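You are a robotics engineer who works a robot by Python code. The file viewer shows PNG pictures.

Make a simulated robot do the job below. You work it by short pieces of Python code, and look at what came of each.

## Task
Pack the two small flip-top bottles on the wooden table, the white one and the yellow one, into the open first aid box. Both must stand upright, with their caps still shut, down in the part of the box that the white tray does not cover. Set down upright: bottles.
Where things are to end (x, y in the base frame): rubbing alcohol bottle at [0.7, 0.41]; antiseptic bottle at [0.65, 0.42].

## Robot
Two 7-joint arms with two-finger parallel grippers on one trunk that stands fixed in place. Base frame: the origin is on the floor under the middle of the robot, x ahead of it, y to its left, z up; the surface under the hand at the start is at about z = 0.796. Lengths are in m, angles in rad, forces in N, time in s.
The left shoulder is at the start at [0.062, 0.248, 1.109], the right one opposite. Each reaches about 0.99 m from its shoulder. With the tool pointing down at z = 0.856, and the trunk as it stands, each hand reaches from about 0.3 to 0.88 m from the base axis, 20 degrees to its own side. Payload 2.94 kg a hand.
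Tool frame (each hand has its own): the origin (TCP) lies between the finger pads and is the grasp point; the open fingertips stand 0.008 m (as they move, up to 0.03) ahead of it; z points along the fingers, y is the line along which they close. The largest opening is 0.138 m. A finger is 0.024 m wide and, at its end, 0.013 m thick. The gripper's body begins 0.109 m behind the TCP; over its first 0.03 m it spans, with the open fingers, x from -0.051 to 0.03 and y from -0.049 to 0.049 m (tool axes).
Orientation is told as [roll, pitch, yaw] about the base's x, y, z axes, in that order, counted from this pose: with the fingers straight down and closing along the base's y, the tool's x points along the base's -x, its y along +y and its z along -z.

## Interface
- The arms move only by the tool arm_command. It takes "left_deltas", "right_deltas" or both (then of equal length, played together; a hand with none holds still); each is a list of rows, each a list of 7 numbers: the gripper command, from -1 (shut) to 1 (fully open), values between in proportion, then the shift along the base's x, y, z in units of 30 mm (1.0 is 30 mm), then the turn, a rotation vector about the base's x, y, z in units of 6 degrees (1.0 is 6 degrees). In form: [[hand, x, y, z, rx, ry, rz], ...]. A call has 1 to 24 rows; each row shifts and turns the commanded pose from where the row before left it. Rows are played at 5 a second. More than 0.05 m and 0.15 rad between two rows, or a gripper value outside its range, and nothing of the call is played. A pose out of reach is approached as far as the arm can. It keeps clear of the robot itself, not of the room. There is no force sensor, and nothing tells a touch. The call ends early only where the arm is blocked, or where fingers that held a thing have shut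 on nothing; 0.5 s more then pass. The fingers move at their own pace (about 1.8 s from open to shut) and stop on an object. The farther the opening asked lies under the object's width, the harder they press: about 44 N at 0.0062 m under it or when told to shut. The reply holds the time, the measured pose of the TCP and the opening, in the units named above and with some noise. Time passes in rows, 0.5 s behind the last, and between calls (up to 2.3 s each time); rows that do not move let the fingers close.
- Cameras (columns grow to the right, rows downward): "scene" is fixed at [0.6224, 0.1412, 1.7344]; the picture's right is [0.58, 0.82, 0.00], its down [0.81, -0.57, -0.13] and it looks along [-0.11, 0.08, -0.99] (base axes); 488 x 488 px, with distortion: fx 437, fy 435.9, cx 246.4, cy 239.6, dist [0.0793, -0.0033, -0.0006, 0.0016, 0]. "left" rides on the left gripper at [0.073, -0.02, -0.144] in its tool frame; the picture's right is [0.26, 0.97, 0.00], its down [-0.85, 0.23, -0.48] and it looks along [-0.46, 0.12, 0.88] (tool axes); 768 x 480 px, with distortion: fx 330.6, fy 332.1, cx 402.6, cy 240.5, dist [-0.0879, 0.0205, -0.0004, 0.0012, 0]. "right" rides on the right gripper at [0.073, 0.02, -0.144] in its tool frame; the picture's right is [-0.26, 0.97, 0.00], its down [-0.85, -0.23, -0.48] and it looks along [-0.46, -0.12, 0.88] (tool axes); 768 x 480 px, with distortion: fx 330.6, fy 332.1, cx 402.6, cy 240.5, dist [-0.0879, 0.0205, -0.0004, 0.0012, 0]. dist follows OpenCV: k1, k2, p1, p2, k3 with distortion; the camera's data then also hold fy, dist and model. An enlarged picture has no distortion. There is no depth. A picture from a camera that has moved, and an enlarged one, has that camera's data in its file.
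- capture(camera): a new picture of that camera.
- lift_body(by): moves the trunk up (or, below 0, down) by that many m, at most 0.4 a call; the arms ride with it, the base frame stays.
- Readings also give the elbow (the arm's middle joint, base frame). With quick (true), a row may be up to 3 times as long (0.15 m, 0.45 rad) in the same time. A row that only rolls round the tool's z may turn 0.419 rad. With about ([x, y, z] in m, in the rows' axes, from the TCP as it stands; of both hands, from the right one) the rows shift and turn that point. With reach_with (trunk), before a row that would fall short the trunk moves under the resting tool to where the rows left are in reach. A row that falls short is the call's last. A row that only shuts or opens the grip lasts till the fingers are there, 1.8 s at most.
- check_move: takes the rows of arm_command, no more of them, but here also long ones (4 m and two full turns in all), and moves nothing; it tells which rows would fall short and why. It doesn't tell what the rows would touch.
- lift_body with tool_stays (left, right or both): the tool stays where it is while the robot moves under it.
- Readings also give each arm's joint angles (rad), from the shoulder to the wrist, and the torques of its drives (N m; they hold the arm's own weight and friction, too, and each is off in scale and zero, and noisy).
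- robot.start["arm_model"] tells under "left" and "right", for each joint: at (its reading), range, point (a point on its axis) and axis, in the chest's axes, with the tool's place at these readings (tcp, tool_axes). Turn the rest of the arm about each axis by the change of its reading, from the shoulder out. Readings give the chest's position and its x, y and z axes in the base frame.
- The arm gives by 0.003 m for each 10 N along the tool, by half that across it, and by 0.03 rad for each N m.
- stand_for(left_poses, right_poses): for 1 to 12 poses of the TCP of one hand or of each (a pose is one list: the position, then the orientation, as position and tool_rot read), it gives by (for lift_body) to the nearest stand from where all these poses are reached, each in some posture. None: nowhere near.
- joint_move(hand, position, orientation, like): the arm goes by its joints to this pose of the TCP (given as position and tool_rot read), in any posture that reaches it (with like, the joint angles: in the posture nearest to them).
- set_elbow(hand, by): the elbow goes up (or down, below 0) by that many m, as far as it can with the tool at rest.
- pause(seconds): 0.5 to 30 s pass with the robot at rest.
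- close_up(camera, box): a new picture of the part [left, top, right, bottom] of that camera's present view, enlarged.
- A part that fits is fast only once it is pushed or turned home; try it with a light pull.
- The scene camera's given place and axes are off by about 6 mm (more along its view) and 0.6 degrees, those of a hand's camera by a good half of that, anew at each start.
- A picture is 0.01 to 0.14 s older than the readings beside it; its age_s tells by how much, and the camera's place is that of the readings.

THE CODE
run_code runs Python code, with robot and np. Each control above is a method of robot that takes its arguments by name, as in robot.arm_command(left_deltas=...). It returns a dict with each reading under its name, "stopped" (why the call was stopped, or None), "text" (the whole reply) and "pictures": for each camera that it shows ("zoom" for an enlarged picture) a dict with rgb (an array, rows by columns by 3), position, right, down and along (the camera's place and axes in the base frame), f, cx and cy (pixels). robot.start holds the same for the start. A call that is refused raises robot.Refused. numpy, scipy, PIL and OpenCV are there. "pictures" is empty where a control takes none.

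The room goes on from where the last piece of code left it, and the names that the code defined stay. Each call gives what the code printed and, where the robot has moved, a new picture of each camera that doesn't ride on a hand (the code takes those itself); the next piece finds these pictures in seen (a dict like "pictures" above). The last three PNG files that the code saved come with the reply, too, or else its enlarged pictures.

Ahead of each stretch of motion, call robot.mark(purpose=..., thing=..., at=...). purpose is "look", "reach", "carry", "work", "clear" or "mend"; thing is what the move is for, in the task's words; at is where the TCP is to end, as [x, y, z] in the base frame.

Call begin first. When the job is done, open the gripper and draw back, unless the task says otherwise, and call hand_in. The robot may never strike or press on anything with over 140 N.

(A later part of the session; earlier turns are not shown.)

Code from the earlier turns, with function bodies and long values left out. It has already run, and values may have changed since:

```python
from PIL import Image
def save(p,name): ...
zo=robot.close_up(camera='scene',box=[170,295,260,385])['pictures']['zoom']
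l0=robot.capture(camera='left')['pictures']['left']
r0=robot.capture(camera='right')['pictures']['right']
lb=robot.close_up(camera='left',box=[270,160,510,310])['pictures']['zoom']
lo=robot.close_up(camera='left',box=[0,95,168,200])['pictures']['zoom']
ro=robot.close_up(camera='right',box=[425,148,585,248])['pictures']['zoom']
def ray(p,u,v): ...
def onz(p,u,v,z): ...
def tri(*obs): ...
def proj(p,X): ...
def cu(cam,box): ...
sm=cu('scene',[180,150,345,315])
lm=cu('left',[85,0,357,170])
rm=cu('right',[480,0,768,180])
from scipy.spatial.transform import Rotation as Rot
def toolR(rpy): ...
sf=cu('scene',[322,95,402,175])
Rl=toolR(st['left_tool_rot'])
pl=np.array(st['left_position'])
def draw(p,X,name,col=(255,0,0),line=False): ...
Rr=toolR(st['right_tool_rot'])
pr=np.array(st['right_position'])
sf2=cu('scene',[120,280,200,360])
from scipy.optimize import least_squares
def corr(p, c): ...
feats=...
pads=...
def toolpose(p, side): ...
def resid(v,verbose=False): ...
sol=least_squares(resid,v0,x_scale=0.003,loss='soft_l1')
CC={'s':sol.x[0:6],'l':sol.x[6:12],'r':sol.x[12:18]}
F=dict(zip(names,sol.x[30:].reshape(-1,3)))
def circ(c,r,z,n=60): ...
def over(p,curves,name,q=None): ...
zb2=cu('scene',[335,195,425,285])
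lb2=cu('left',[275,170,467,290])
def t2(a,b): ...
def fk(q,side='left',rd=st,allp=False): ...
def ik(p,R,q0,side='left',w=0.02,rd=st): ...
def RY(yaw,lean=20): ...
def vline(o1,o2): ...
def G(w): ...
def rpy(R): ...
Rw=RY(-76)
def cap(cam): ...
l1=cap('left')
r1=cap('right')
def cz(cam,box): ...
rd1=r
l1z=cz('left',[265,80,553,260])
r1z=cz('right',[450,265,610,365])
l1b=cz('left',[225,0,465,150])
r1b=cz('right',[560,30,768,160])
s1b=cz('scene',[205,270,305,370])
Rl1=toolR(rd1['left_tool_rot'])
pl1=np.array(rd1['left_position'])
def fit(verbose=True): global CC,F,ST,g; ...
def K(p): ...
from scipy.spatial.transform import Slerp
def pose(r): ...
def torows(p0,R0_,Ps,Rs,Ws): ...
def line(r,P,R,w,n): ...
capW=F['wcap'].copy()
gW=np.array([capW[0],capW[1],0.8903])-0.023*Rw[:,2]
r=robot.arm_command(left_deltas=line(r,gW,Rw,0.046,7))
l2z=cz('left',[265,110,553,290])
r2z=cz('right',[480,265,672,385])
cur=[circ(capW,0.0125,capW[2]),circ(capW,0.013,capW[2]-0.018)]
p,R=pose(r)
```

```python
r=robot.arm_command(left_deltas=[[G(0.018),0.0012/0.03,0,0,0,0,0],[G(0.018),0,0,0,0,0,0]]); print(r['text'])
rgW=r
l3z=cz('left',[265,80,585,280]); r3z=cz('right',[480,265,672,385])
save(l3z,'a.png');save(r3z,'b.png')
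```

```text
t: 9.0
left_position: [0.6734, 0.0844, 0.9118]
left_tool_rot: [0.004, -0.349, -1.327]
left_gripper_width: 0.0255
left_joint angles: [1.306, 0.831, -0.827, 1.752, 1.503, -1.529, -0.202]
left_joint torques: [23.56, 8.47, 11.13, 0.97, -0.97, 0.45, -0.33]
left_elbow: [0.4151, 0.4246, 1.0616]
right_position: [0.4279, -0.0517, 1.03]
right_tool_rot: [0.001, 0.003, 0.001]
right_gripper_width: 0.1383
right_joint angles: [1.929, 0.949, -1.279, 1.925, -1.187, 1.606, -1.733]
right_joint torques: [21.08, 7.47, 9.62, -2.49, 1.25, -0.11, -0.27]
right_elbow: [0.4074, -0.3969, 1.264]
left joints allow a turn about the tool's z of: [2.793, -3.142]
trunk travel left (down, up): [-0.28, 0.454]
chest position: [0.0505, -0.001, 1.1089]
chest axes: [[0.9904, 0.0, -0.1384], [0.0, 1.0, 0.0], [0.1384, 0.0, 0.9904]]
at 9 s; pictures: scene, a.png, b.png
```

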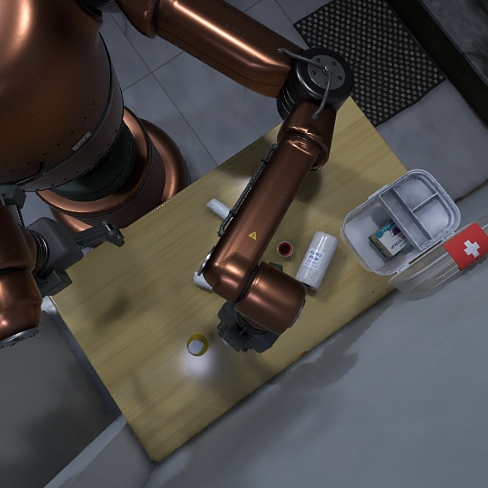

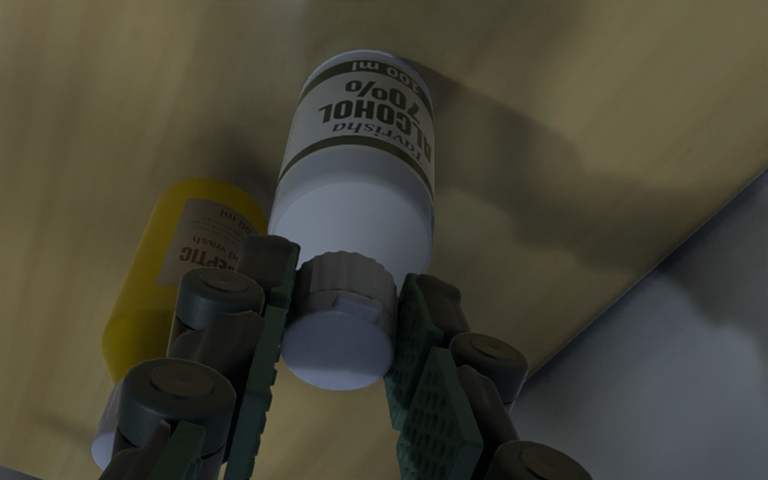

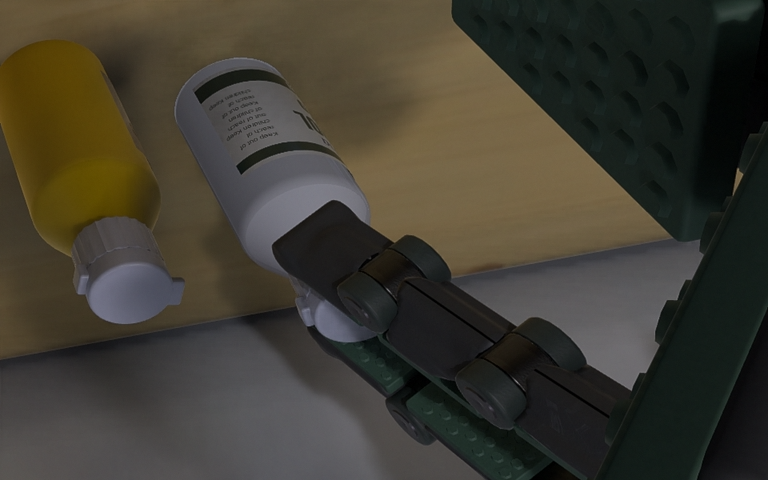

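```python
def arc(r,ctrl,R1,w,n,off=np.zeros(3),rot=(0.1,0.95)):
    # ctrl: Bezier points (after the start) of the point 'off' (tool axes)
    from math import comb
    p0,Ra=pose(r); C=np.array([p0+Ra@off]+list(ctrl)); m=len(C)-1
    t=np.linspace(0,1,400); B=sum(comb(m,i)*np.outer(t**i*(1-t)**(m-i),C[i]) for i in range(m+1))
    d=np.r_[0,np.cumsum(np.linalg.norm(np.diff(B,axis=0),axis=1))]
    v=np.minimum(1,np.minimum(np.arange(n)+.6,n-np.arange(n)-.4)/3.5); s=np.cumsum(v)/v.sum()
    P=np.stack([np.interp(s*d[-1],d,B[:,k]) for k in range(3)],1)
    u=np.clip((s-rot[0])/(rot[1]-rot[0]),0,1); u=0.6*u+0.4*(3*u*u-2*u**3)
    Rs=Slerp([0,1],Rot.from_matrix([Ra,R1]))(np.clip(u,0,1)).as_matrix()
    T=[a-Q@off for a,Q in zip(P,Rs)]
    return torows(p0,Ra,T,Rs,w if np.ndim(w) else [w]*n),P,T
p,R=pose(rgW); offW=R.T@(capW+np.array([0.0005,0,0])-p); upW=R.T@np.array([0,0,1.]); print(offW,upW)
Rp=Rot.from_euler('z',-rgW['left_tool_rot'][2]).as_matrix()@R
tW=np.array([0.702,0.412,capW[2]])
rows,P,T=arc(r,[capW+[0,0,0.13],capW+[0,0.02,0.14],tW+[-0.01,-0.12,0.13],tW+[0,0,0.112]],Rp,0.018,20,offW,rot=(0.12,0.97))
print(P); print(np.abs(np.array(rows)).max(0))
ck=robot.check_move(left_deltas=rows)['text']; print(ck)
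if 'every row' in ck:
    robot.mark(purpose='carry',thing='rubbing alcohol bottle (white)',at=(tW+[0,0,0.003]-Rp@offW).tolist())
    r=robot.arm_command(left_deltas=rows); print(T[-1],r['text'])
    rd4=r
    l4=cap('left'); l4z=cz('left',[265,0,649,240]); l4y=cz('left',[265,80,585,280]); save(l4,'a.png'); save(l4z,'b.png'); save(l4y,'c.png')
```

```text
[-0.0036 -0.0002  0.0108] [-0.342   0.0038 -0.9397]
[[0.6749 0.0775 0.9072]
 [0.6749 0.0777 0.9188]
 [0.6748 0.0784 0.9376]
 [0.6749 0.0815 0.9628]
 [0.6753 0.0892 0.9868]
 [0.6763 0.1046 1.0067]
 [0.6779 0.1265 1.0192]
 [0.6799 0.1509 1.0259]
 [0.6819 0.1759 1.0292]
 [0.684  0.2012 1.0306]
 [0.6862 0.2265 1.0308]
 [0.6883 0.2517 1.0301]
 [0.6905 0.277  1.0288]
 [0.6926 0.3022 1.027 ]
 [0.6948 0.3274 1.0249]
 [0.697  0.3525 1.0224]
 [0.6991 0.3776 1.0195]
 [0.7007 0.3963 1.0171]
 [0.7016 0.4077 1.0155]
 [0.702  0.412  1.0148]]
[0.7391 0.0694 0.8239 0.8391 0.     0.     1.0669]
every row is in reach
[0.695  0.4122 1.0238] t: 13.4
left_position: [0.696, 0.4124, 1.0232]
left_tool_rot: [0.004, -0.35, -0.006]
left_gripper_width: 0.0255
left_joint angles: [1.243, 1.332, -0.698, 1.758, 1.431, -1.618, 0.677]
left_joint torques: [20.23, 12.49, 11.08, -1.18, -1.59, 0.36, -0.2]
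left_elbow: [0.3037, 0.5559, 1.1436]
right_position: [0.4279, -0.0514, 1.0301]
right_tool_rot: [0.001, 0.003, 0.001]
right_gripper_width: 0.1383
right_joint angles: [1.923, 0.948, -1.283, 1.927, -1.192, 1.6, -1.733]
right_joint torques: [21.27, 7.36, 9.75, -2.62, 1.2, -0.12, -0.26]
right_elbow: [0.4074, -0.3981, 1.2666]
left joints allow a turn about the tool's z of: [3.665, -2.269]
trunk travel left (down, up): [-0.28, 0.454]
chest position: [0.0488, 0.0016, 1.1129]
chest axes: [[0.9908, 0.0, -0.1356], [0.0, 1.0, -0.0002], [0.1356, 0.0002, 0.9908]]
at 13 s; pictures: scene, a.png, b.png, c.png
```

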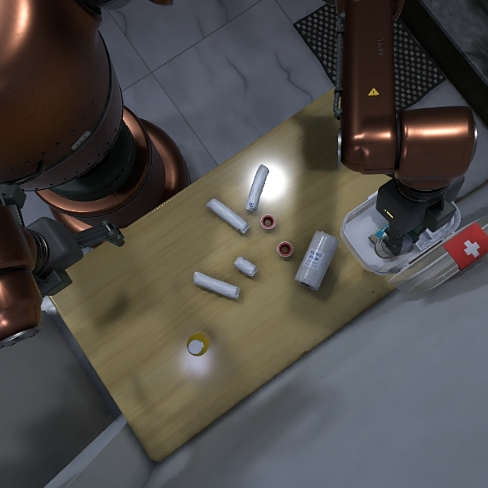

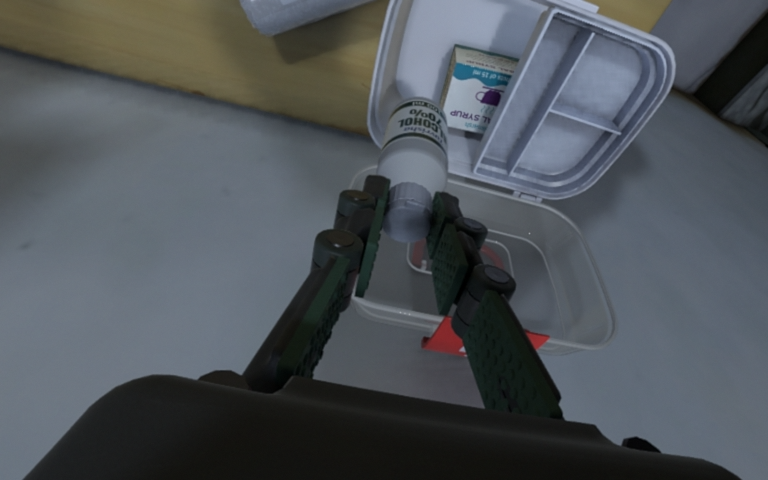

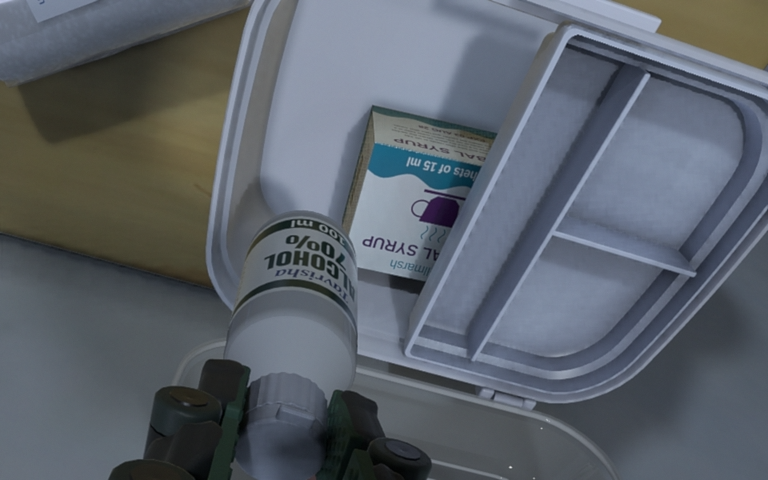

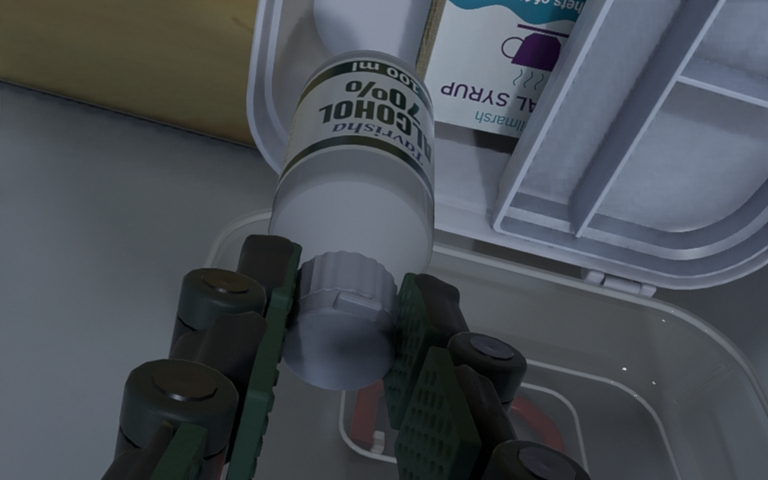

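```python
for p in (l4,l4z,l4y): p['st']='l4'
l2z['st']='l2'
feats['wcap']+=[(l2z,383,311)]
feats['c1']+=[(l4z,372,105)];feats['c2']+=[(l4z,375,143)];feats['trT']+=[(l4z,555,233)];feats['trd']+=[(l4z,694,274)];feats['la2']+=[(l4z,661,21)];feats['h2']+=[(l4z,507,400)]
fit()
p,R=pose(rd4); top=p+R@offW; up=R@upW; base=top-0.105*up; print('top',top,'base',base,up)
cur=[circ(top,0.0125,top[2]),circ(base,0.021,base[2]+0.002),circ(base,0.021,0.80),circ(base,0.021,0.848)]
over(l4z,cur,'a.png'); Image.open('a.png').resize((1536,960),Image.LANCZOS).save('a.png')
for uv in [(296,10),(275,90),(262,160)]: print(onz(K(l4z),*uv,0.80))
```

```text
ycap [0.6492 0.0121 0.9025] [[1.7, -0.0], [-0.5, -0.6], [-0.8, 1.9], [0.1, -0.7]]
wcap [0.6751 0.0773 0.9034] [[-1.6, 1.1], [0.2, 0.8], [0.5, -0.8], [0.2, -0.5], [0.2, 0.3], [-0.1, -0.3], [-0.3, -0.1]]
trn [0.6134 0.4768 0.8846] [[0.6, -0.0], [-0.2, -0.3]]
trf [0.7492 0.4779 0.8809] [[2.4, -0.2], [-0.6, -0.7]]
trT [0.6763 0.5118 0.88  ] [[-0.1, -0.0], [0.2, 0.4], [-0.1, -0.3]]
trd [0.6767 0.5773 0.8786] [[0.1, -0.4], [0.0, 0.1], [-0.2, -0.1]]
la1 [0.6045 0.4565 0.8832] [[-0.1, -0.0], [0.0, 0.1]]
la2 [0.6049 0.5039 0.881 ] [[-0.2, -0.2], [0.3, 0.5], [-0.3, -0.3]]
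h1 [0.7563 0.4253 0.8866] [[-0.3, 0.0], [0.1, 0.2]]
h2 [0.7561 0.5347 0.8867] [[-0.6, 0.9], [-0.1, 0.8], [1.0, -0.6]]
m1 [0.4873 0.3557 0.7972] [[-0.2, 0.2], [0.2, -0.0]]
m2 [0.498  0.328  0.7977] [[0.2, 0.1], [-0.1, 0.2], [-0.1, -0.2]]
tape1 [0.5218 0.2755 0.8135] [[-0.4, -0.2], [0.0, 0.2]]
tape2 [0.5916 0.2707 0.8144] [[0.1, -0.8], [-0.0, -0.4], [-0.0, 0.6]]
cross1 [0.4714 0.2658 0.8224] [[-0.3, -0.3], [0.4, -0.5], [-0.0, 0.6]]
cross2 [0.5591 0.1872 0.815 ] [[0.9, 0.5], [-0.1, -0.5]]
lab1 [0.641  0.2782 0.8383] [[0.1, 0.6], [0.1, -0.3]]
lab2 [0.6671 0.2929 0.8516] [[0.1, 1.7], [0.1, -0.5]]
lab3 [0.6213 0.3124 0.8387] [[-0.0, -0.2], [-0.0, 0.1]]
ytab [0.6529 0.0272 0.9035] [[1.6, -0.4], [-0.5, -0.1], [-0.3, -0.1]]
wtab [0.6722 0.0925 0.9032] [[-1.6, -0.6], [0.5, -2.1], [1.9, -0.3], [-0.1, 1.8]]
dot1 [0.6006 0.1369 0.8197] [[-0.7, -0.2], [-0.2, -0.6], [1.1, 0.0], [-0.2, -0.6]]
dot2 [0.5602 0.1115 0.8154] [[1.2, 1.3], [-1.2, 0.4]]
cross3 [0.5033 0.214  0.8129] [[0.1, -0.9], [-0.1, 0.2]]
c1 [0.674  0.4338 0.7996] [[-1.1, -0.1], [0.1, 0.0], [0.4, 0.9]]
c2 [0.6735 0.4338 0.8497] [[-0.0, 0.2], [-0.3, -0.1], [0.5, 0.1]]
c3 [0.7304 0.4379 0.8481] [[0.6, -0.0], [-0.4, -0.5]]
f59 [[3.8, 2.5], [2.4, 1.7], [5.6, -0.9], [6.4, -2.5], [6.8, -1.8]]
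{'s': array([ 0.0015,  0.0058, -0.0104,  0.0046,  0.0039, -0.005 ]), 'l': array([-0.0018,  0.0058,  0.0037,  0.002 , -0.0049,  0.0016]), 'r': array([-0.0074, -0.0053,  0.0029,  0.0013, -0.0015, -0.002 ])} [ 0.007  -0.0263 -0.0335 -0.0669  0.0118  0.0117  0.0125  0.0842 -0.0699
  0.0122  0.0836 -0.0289  0.021   0.0013] {'l0': array([-0.0002,  0.0002, -0.0001, -0.0009, -0.002 ,  0.0001]), 'l1': array([ 0.0003, -0.    ,  0.    , -0.0001,  0.0006, -0.0001]), 'l2': array([-0.0003, -0.0001, -0.    ,  0.0002, -0.0004, -0.    ]), 'l4': array([ 0.0004, -0.0003, -0.    ,  0.0003,  0.0014, -0.0002]), 'r0': array([-0.0003, -0.0002, -0.0001,  0.0006, -0.0005, -0.0002]), 'r1': array([ 0.0001,  0.0003,  0.0001, -0.0016,  0.0002,  0.0006])} 38.46093215760337
top [0.7031 0.4122 1.0142] base [0.7032 0.4122 0.9092] [-0.001  0.     1.   ]
[0.6476 0.3883 0.8   ]
[0.6798 0.3869 0.8   ]
[0.7122 0.3881 0.8   ]
at 13 s; pictures: a.png
```

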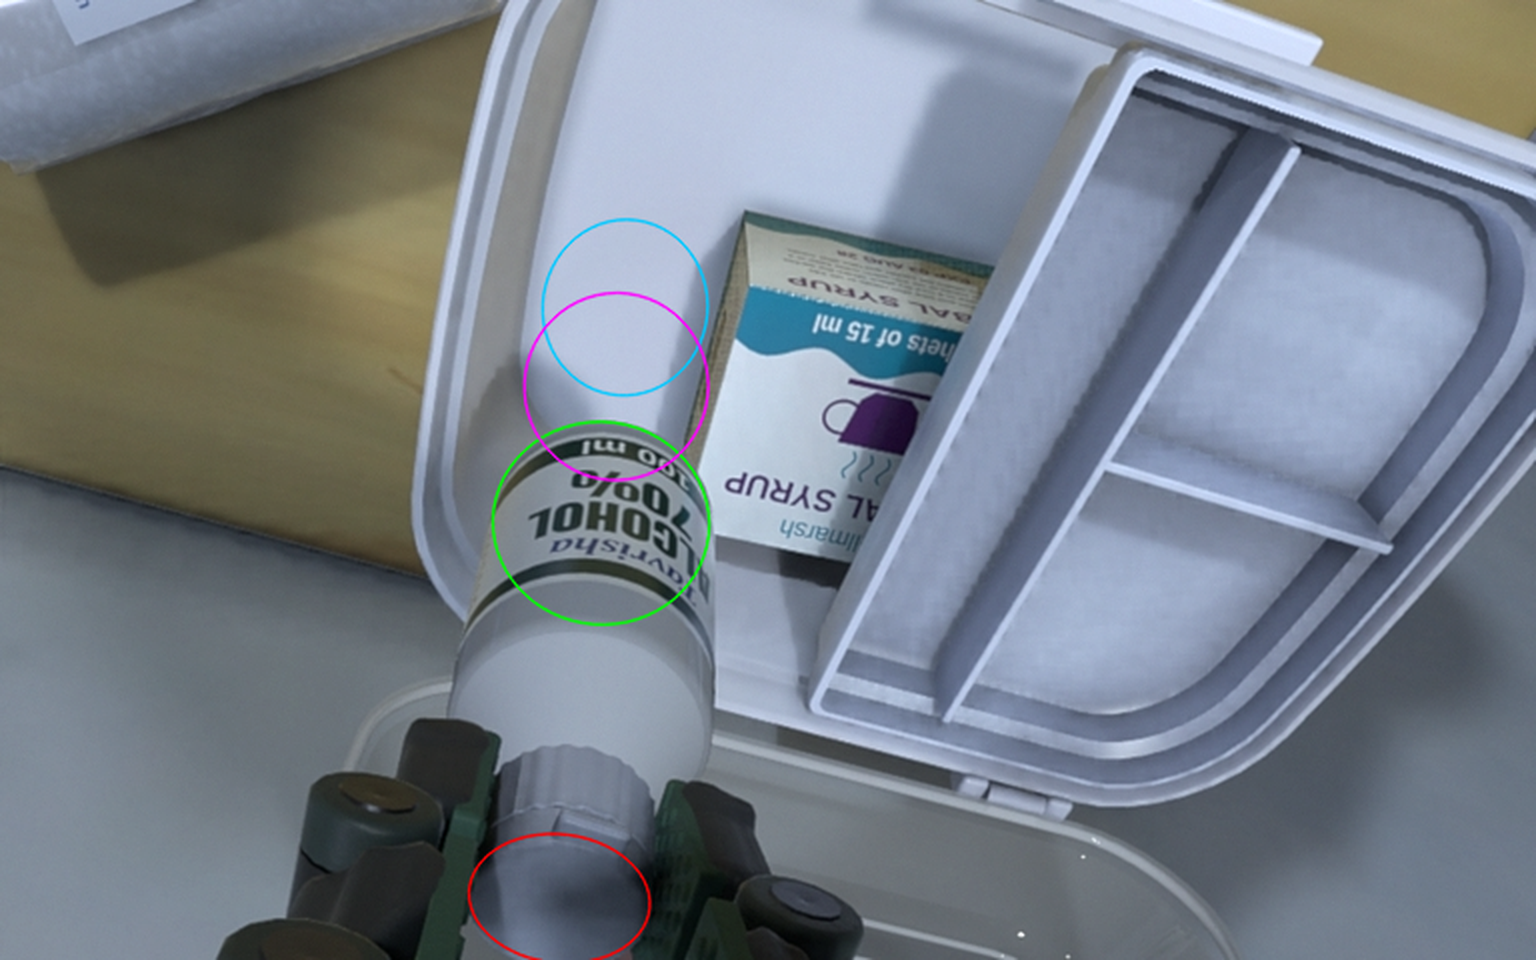

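```python
pW=np.array([0.6955,0.412,0.9140])
robot.mark(purpose='carry',thing='rubbing alcohol bottle (white)',at=pW.tolist())
r=robot.arm_command(left_deltas=line(r,pW,pose(r)[1],0.018,9)); print(r['text'])
rd5=r
l5=cap('left'); l5y=cz('left',[265,80,585,280]); s5=cz('scene',[335,195,425,285]); save(l5,'a.png'); save(l5y,'b.png'); save(s5,'c.png')
```

```text
t: 15.8
left_position: [0.6943, 0.4123, 0.9147]
left_tool_rot: [0.005, -0.347, -0.005]
left_gripper_width: 0.0255
left_joint angles: [1.073, 1.332, -0.764, 1.829, 1.325, -1.429, 0.723]
left_joint torques: [19.7, 13.56, 12.01, -0.77, -1.52, 0.45, -0.34]
left_elbow: [0.2884, 0.5624, 1.104]
right_position: [0.4277, -0.0514, 1.0303]
right_tool_rot: [0.001, 0.003, 0.001]
right_gripper_width: 0.1383
right_joint angles: [1.93, 0.949, -1.279, 1.925, -1.185, 1.607, -1.733]
right_joint torques: [21.24, 7.65, 9.11, -2.87, 1.22, -0.15, -0.28]
right_elbow: [0.4085, -0.3986, 1.2633]
left joints allow a turn about the tool's z of: [3.665, -2.618]
trunk travel left (down, up): [-0.28, 0.454]
chest position: [0.0502, 0.0006, 1.1087]
chest axes: [[0.9904, -0.0001, -0.1386], [0.0, 1.0, -0.0003], [0.1386, 0.0003, 0.9904]]
at 16 s; pictures: scene, a.png, b.png, c.png
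```

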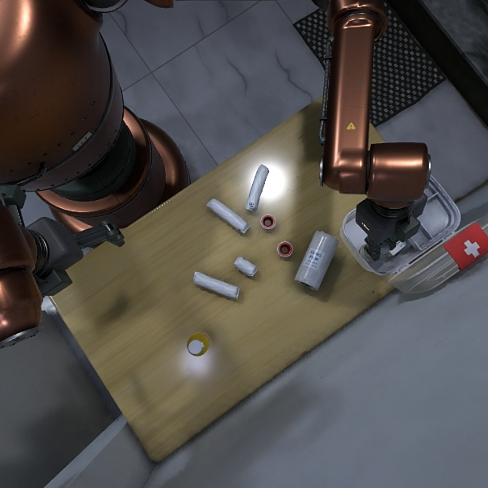

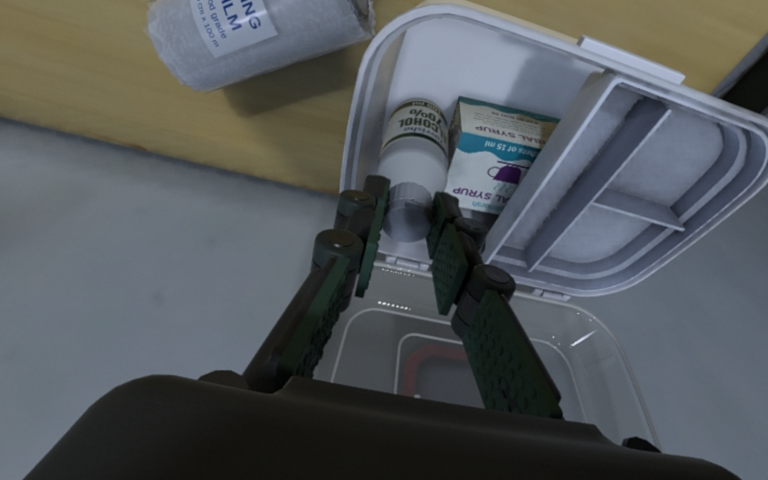

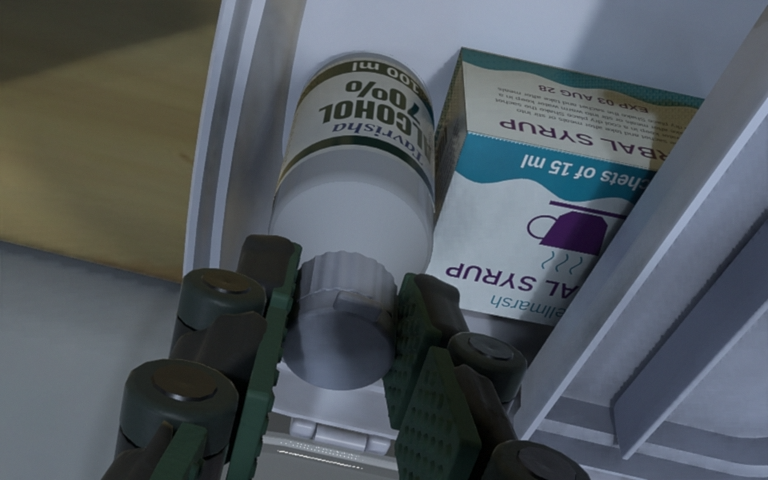

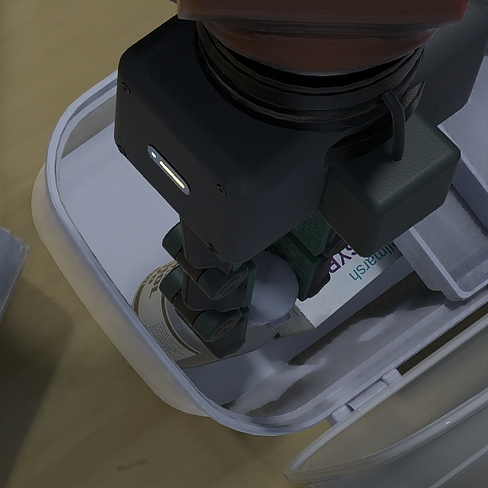

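```python
p,R=pose(r)
robot.mark(purpose='clear',thing='rubbing alcohol bottle (white)',at=p.tolist())
r=robot.arm_command(left_deltas=[[G(0.037),0,0,0,0,0,0]]); print(r['text'][:200])
l6y=cz('left',[265,80,585,280]); save(l6y,'a.png')
capY=F['ycap'].copy(); Ry=RY(-97)
gY=np.array([capY[0],capY[1],0.8898])-0.023*Ry[:,2]
p,R=pose(r); n=20
Ws=[0.037]*3+[0.05]*(n-3)
rows,P,T=arc(r,[p+[-0.012,0,0.11],p+[-0.02,-0.03,0.085],gY+[0.005,0.09,0.06],gY-0.09*Ry[:,2],gY],Ry,Ws,n,rot=(0.09,0.9))
print(P,np.abs(np.array(rows)).max(0)); print(robot.check_move(left_deltas=rows)['text'])
```

```text
t: 16.3
left_position: [0.6947, 0.4127, 0.9144]
left_tool_rot: [0.005, -0.347, -0.005]
left_gripper_width: 0.0369
left_joint angles: [1.073, 1.33, -0.763, 1.827, 1.323, -1.428, 0.721]
left_joint torqu
[[0.6942 0.4127 0.9192]
 [0.6926 0.4122 0.9321]
 [0.6897 0.4093 0.9526]
 [0.6848 0.395  0.976 ]
 [0.6801 0.3697 0.9872]
 [0.6764 0.342  0.991 ]
 [0.6733 0.3139 0.9918]
 [0.6705 0.2857 0.9912]
 [0.668  0.2576 0.9898]
 [0.6656 0.2294 0.9879]
 [0.6634 0.2013 0.9855]
 [0.6612 0.1732 0.9827]
 [0.6592 0.1452 0.9793]
 [0.6572 0.1173 0.975 ]
 [0.6554 0.0897 0.9691]
 [0.6536 0.0631 0.9599]
 [0.652  0.0396 0.9444]
 [0.6509 0.0271 0.9276]
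 [0.6504 0.0216 0.9159]
 [0.6502 0.0199 0.9114]] [0.4638 0.1648 0.9384 0.7789 0.0044 0.0021 1.4237]
every row is in reach
at 16 s; pictures: scene, a.png
```

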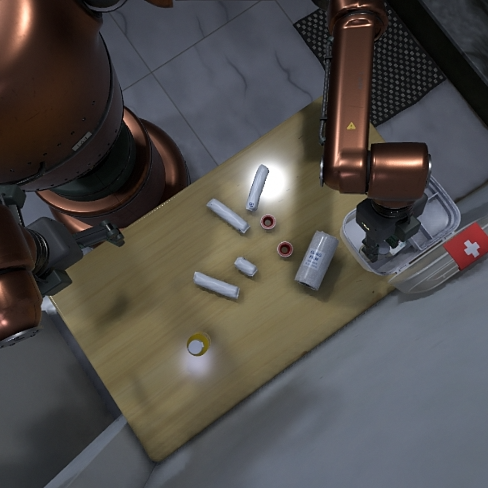

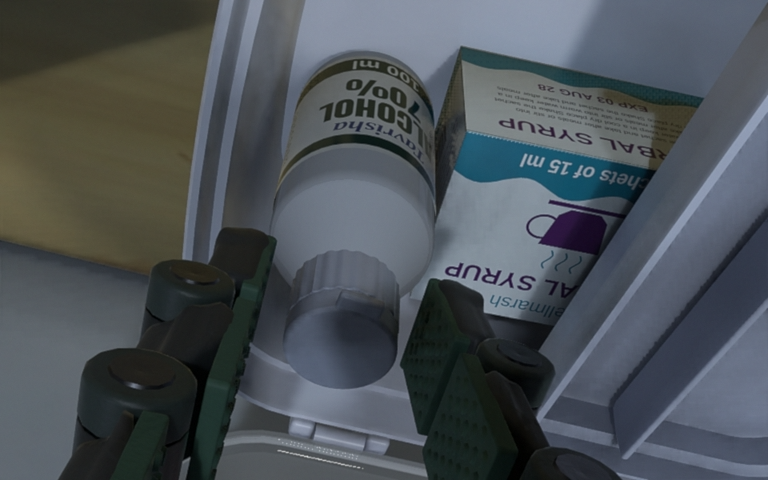

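```python
rows,P,T=arc(r,[p+[-0.008,0,0.07],p+[-0.015,0.012,0.09],p+[-0.025,-0.10,0.075],gY+[0.008,0.10,0.06],gY-0.08*Ry[:,2],gY],Ry,Ws,n,rot=(0.10,0.88))
print(P[:5],np.abs(np.array(rows)).max(0))
if np.abs(np.array(rows))[:,6].max()>1.42:
    n=22; Ws=[0.037]*3+[0.05]*(n-3)
    rows,P,T=arc(r,[p+[-0.008,0,0.07],p+[-0.015,0.012,0.09],p+[-0.025,-0.10,0.075],gY+[0.008,0.10,0.06],gY-0.08*Ry[:,2],gY],Ry,Ws,n,rot=(0.10,0.88))
ck=robot.check_move(left_deltas=rows)['text']; print(ck)
if 'every row' in ck:
    robot.mark(purpose='reach',thing='antiseptic bottle (yellow)',at=gY.tolist())
    r=robot.arm_command(left_deltas=rows); print(gY,r['text'])
    l7z=cz('left',[265,110,553,290]); r7z=cz('right',[440,265,632,385]); s7=cz('scene',[335,195,425,285])
    cur=[circ(capY,0.0125,capY[2]),circ(capY,0.013,capY[2]-0.018)]
    p,R=pose(r); cur.append(np.array([p,p+0.03*R[:,2]]))
    over(l7z,cur,'a.png');over(r7z,cur,'b.png'); over(s7,[circ([0.702,0.412],0.0125,0.9055),circ([0.65,0.42],0.021,0.80)],'c.png')
```

```text
[[0.6941 0.4127 0.9192]
 [0.6925 0.4128 0.932 ]
 [0.6894 0.4115 0.9526]
 [0.6839 0.3973 0.9751]
 [0.6794 0.3711 0.9838]] [0.4638 0.1838 0.9338 0.7528 0.0046 0.0021 1.4793]
every row is in reach
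[0.6502 0.0199 0.9114] t: 21.1
left_position: [0.65, 0.02, 0.9116]
left_tool_rot: [-0.003, -0.346, -1.688]
left_gripper_width: 0.0495
left_joint angles: [1.382, 0.703, -0.869, 1.66, 1.59, -1.571, -0.497]
left_joint torques: [24.41, 6.76, 11.14, 0.94, -0.87, 0.49, -0.17]
left_elbow: [0.4401, 0.3768, 1.0678]
right_position: [0.4278, -0.0516, 1.03]
right_tool_rot: [0.001, 0.003, 0.001]
right_gripper_width: 0.1383
right_joint angles: [1.927, 0.948, -1.281, 1.925, -1.187, 1.604, -1.733]
right_joint torques: [21.5, 7.72, 9.74, -2.4, 1.31, -0.07, -0.24]
right_elbow: [0.4074, -0.3989, 1.2667]
left joints allow a turn about the tool's z of: [2.443, -3.491]
trunk travel left (down, up): [-0.28, 0.454]
chest position: [0.0505, -0.0005, 1.1097]
chest axes: [[0.9905, 0.0, -0.1377], [0.0, 1.0, 0.0], [0.1377, 0.0, 0.9905]]
at 21 s; pictures: scene, a.png, b.png, c.png
```

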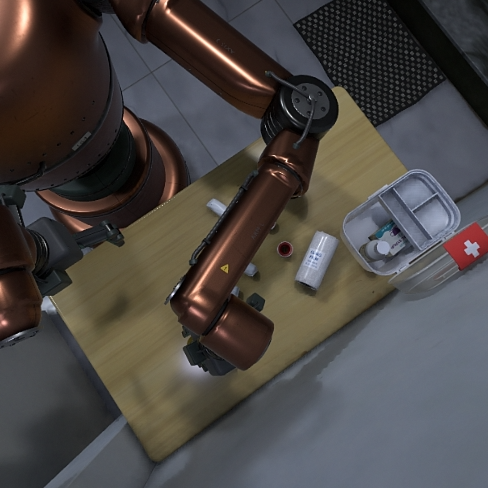

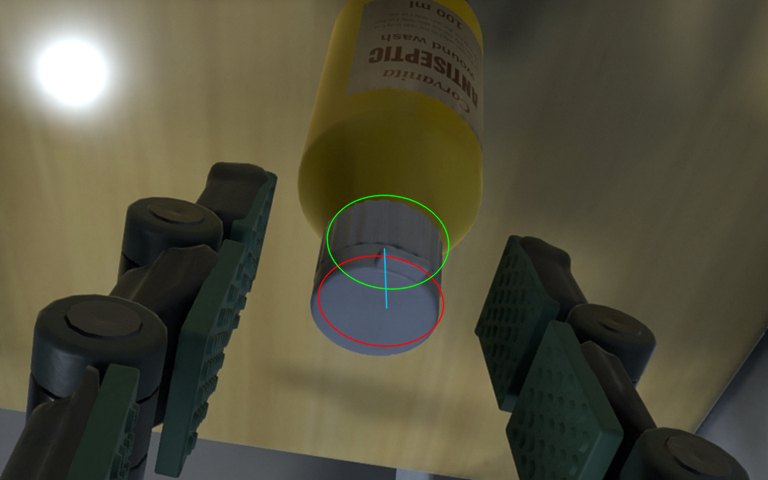

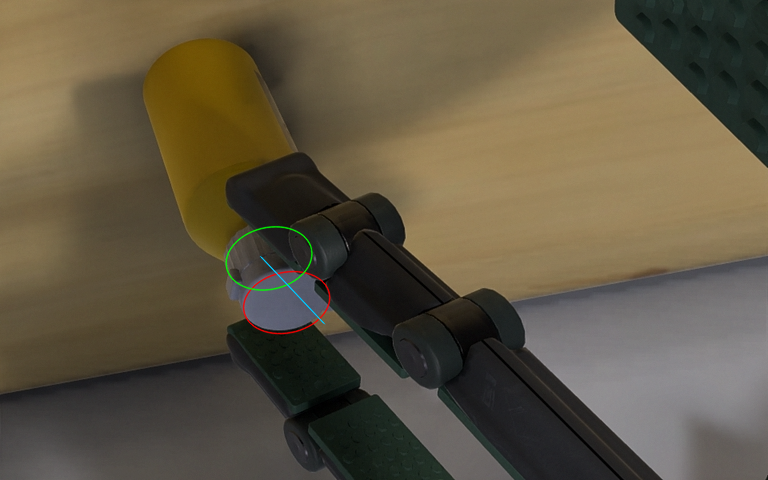

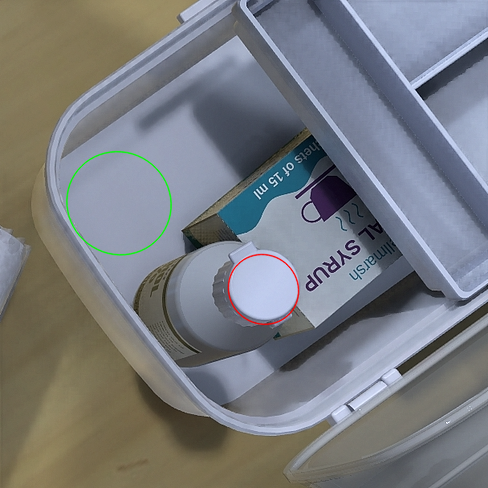

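```python
r=robot.arm_command(left_deltas=[[G(0.018),0,0,0,0,0,0]]); print(r['text'][:130])
rgY=r
l8y=cz('left',[265,80,585,280]); save(l8y,'a.png')
p,R=pose(rgY); offY=R.T@(capY-p); upY=R.T@np.array([0,0,1.]); print(offY,upY)
Rp=Rot.from_euler('z',-rgY['left_tool_rot'][2]-np.radians(10)).as_matrix()@R
tY=np.array([0.650,0.418,capY[2]])
rows,P,T=arc(r,[capY+[0,0,0.13],capY+[0,0.02,0.14],tY+[0,-0.13,0.13],tY+[0,0,0.112]],Rp,0.018,22,offY,rot=(0.12,0.97))
print(np.abs(np.array(rows)).max(0))
ck=robot.check_move(left_deltas=rows)['text']; print(ck)
if 'every row' in ck and 0.023<r['left_gripper_width']<0.028:
    robot.mark(purpose='carry',thing='antiseptic bottle (yellow)',at=(tY+[0,0,0.0025]-Rp@offY).tolist())
    r=robot.arm_command(left_deltas=rows); print(T[-1],r['text'])
    l9z=cz('left',[265,0,649,240]); l9y=cz('left',[265,80,585,280]); save(l9y,'b.png')
    p,R=pose(r); top=p+R@offY; up=R@upY; base=top-0.105*up; print('top',top,'base',base,up)
    over(l9z,[circ(top,0.0125,top[2]),circ(base,0.021,base[2]+0.002),circ(base,0.021,0.80)],'c.png')
```

```text
t: 22.9
left_position: [0.6499, 0.0205, 0.9112]
left_tool_rot: [-0.004, -0.346, -1.686]
left_gripper_width: 0.0253
left_joint angl
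[-0.005   0.0003  0.0111] [-0.3391 -0.0038 -0.9407]
[0.7391 0.026  0.8592 0.8631 0.     0.     1.0854]
every row is in reach
[0.6416 0.4192 1.0232] t: 27.7
left_position: [0.6407, 0.4201, 1.023]
left_tool_rot: [-0.001, -0.351, -0.178]
left_gripper_width: 0.0253
left_joint angles: [1.15, 1.513, -0.641, 1.92, 1.59, -1.52, 0.534]
left_joint torques: [16.79, 12.98, 11.38, -2.1, -1.47, 0.39, -0.33]
left_elbow: [0.2438, 0.5845, 1.1621]
right_position: [0.4278, -0.0514, 1.0302]
right_tool_rot: [0.001, 0.003, 0.001]
right_gripper_width: 0.1383
right_joint angles: [1.927, 0.948, -1.279, 1.925, -1.189, 1.604, -1.733]
right_joint torques: [22.02, 6.82, 9.55, -2.66, 1.29, -0.16, -0.26]
right_elbow: [0.4074, -0.3989, 1.2667]
left joints allow a turn about the tool's z of: [3.491, -2.443]
trunk travel left (down, up): [-0.28, 0.454]
chest position: [0.0504, -0.0002, 1.1098]
chest axes: [[0.9905, 0.0, -0.1375], [0.0, 1.0, -0.0002], [0.1375, 0.0002, 0.9905]]
top [0.6491 0.4189 1.0143] base [0.6497 0.4191 0.9093] [-0.0054 -0.0019  1.    ]
at 28 s; pictures: scene, a.png, b.png, c.png
```

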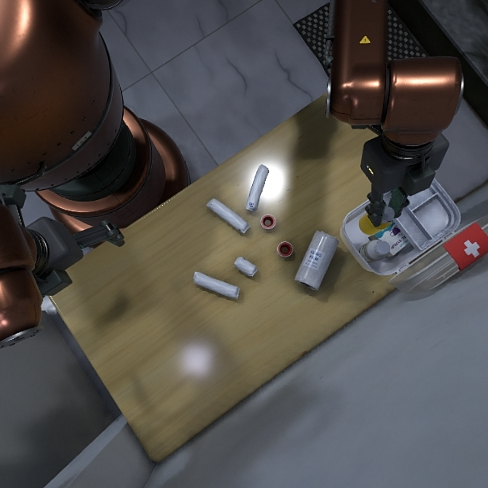

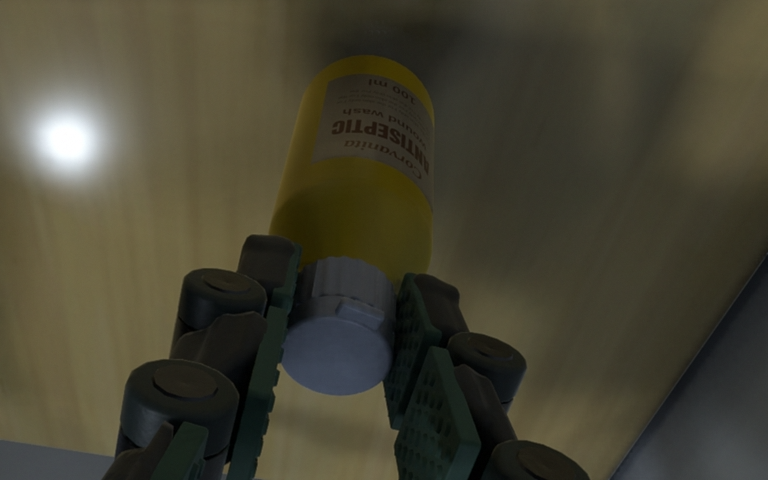

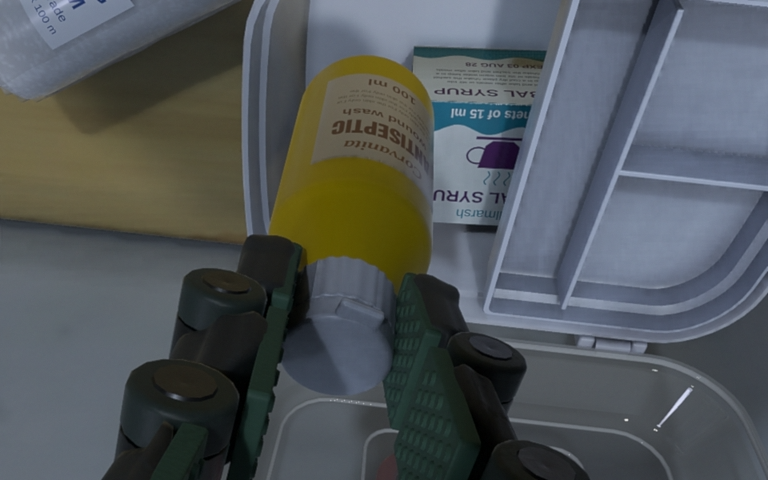

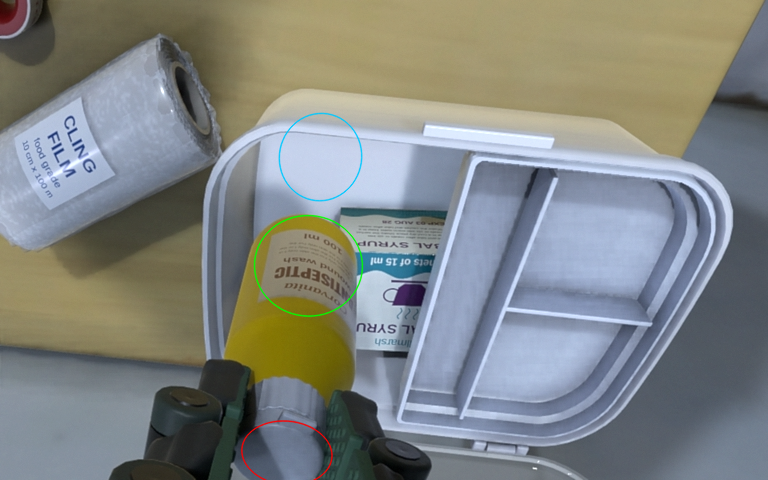

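```python
pY=np.array([0.642,0.4202,0.9134])
robot.mark(purpose='carry',thing='antiseptic bottle (yellow)',at=pY.tolist())
r=robot.arm_command(left_deltas=line(r,pY,Rp,0.018,9)); print(r['text'])
l10=cz('left',[265,80,585,280]); save(l10,'a.png'); s10=cz('scene',[335,195,425,285]); save(s10,'b.png')
```

```text
t: 29.9
left_position: [0.6422, 0.4192, 0.9147]
left_tool_rot: [-0.001, -0.351, -0.178]
left_gripper_width: 0.0253
left_joint angles: [0.953, 1.491, -0.698, 1.981, 1.436, -1.321, 0.565]
left_joint torques: [16.09, 14.16, 12.05, -1.35, -1.64, 0.51, -0.38]
left_elbow: [0.2359, 0.593, 1.1268]
right_position: [0.4279, -0.0514, 1.0301]
right_tool_rot: [0.001, 0.003, 0.001]
right_gripper_width: 0.1383
right_joint angles: [1.927, 0.948, -1.279, 1.925, -1.189, 1.604, -1.733]
right_joint torques: [21.56, 7.25, 9.27, -2.33, 1.27, -0.09, -0.26]
right_elbow: [0.4074, -0.3989, 1.2667]
left joints allow a turn about the tool's z of: [3.491, -2.443]
trunk travel left (down, up): [-0.28, 0.454]
chest position: [0.0505, -0.0002, 1.1098]
chest axes: [[0.9905, 0.0, -0.1376], [0.0, 1.0, -0.0003], [0.1376, 0.0003, 0.9905]]
at 30 s; pictures: scene, a.png, b.png
```

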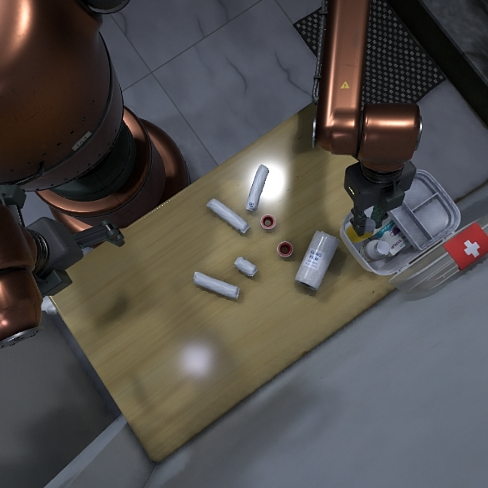

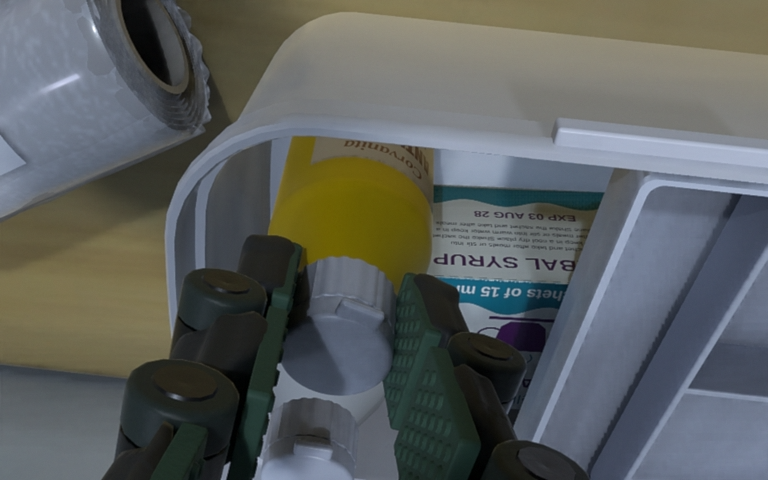

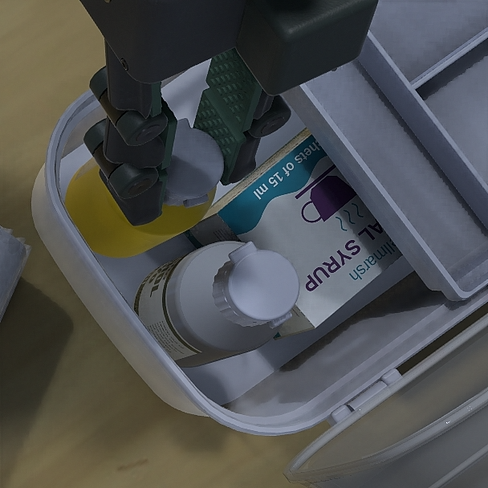

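```python
p,R=pose(r); end=p+[-0.10,0.02,0.13]
robot.mark(purpose='clear',thing='antiseptic bottle (yellow)',at=end.tolist())
rows,P,T=arc(r,[p+[-0.008,0,0.06],p+[-0.03,0,0.10],end],R,[0.04]*3+[0.138]*6,9)
r=robot.arm_command(left_deltas=[[G(0.04),0,0,0,0,0,0]]+rows); print(r['text'][:200])
s11=cz('scene',[335,195,425,285]); l11=cz('left',[285,80,525,230]); sa=cz('scene',[140,100,488,448])
save(s11,'a.png'); save(l11,'b.png'); save(sa,'c.png')
```

```text
t: 32.8
left_position: [0.5429, 0.4388, 1.0444]
left_tool_rot: [-0.002, -0.344, -0.177]
left_gripper_width: 0.1379
left_joint angles: [1.012, 1.878, -0.552, 2.152, 1.827, -1.354, 0.52]
left_joint torq
at 33 s; pictures: scene, a.png, b.png, c.png
```

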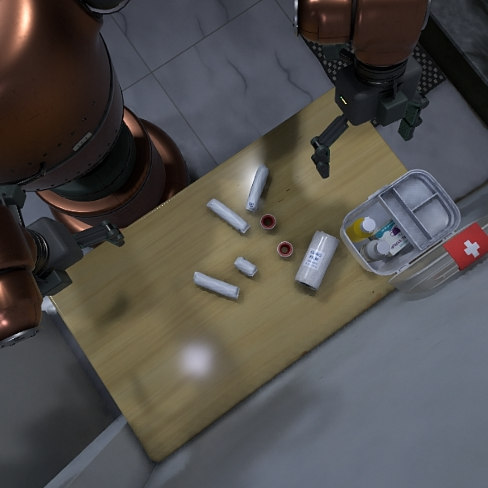

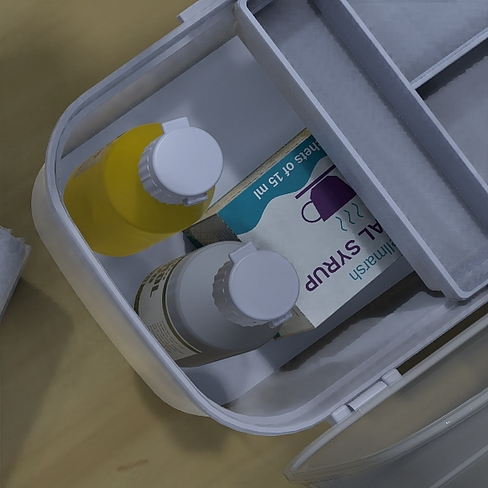

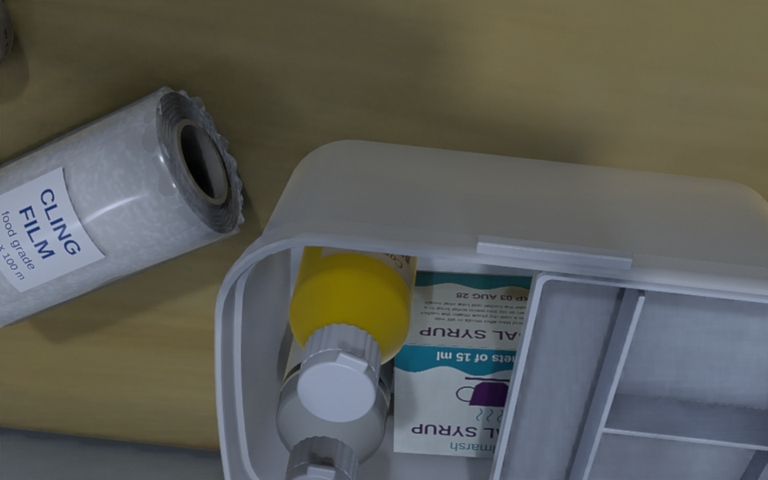

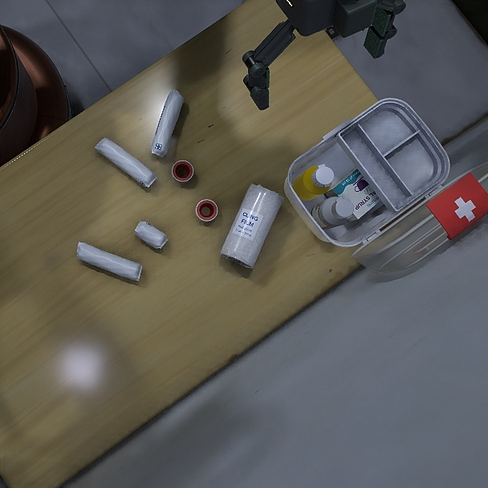

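```python
print('yellow',tri((K(s11),187,162),(K(l11),337,391)))
print('white',onz(K(s11),264,286,0.906))
l12=cz('left',[305,150,497,270])
cur=[]
for c in (tri((K(s11),187,162),(K(l11),337,391))[0],onz(K(s11),264,286,0.906)):
    cur+=[circ(c,0.0125,c[2]),circ(c,0.021,0.802)]
over(l12,cur,'a.png'); over(s11,cur,'b.png')
```

```text
yellow (array([0.6501, 0.4177, 0.906 ]), [0.0003, 0.0003])
white [0.7014 0.4128 0.906 ]
at 33 s; pictures: a.png, b.png
```

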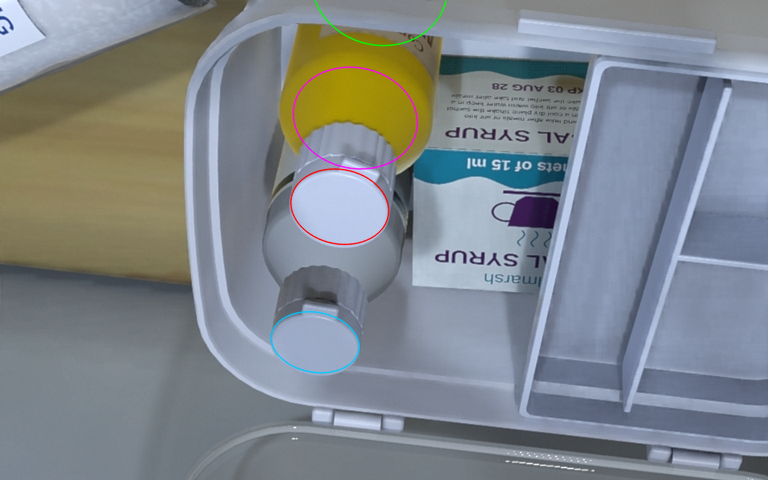

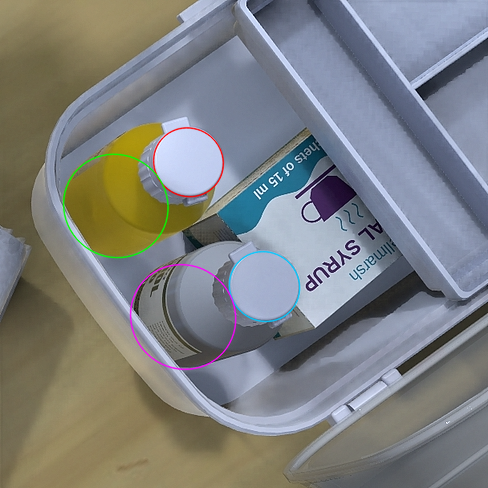

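Request:
hand_in()

```text
Handed in.
```

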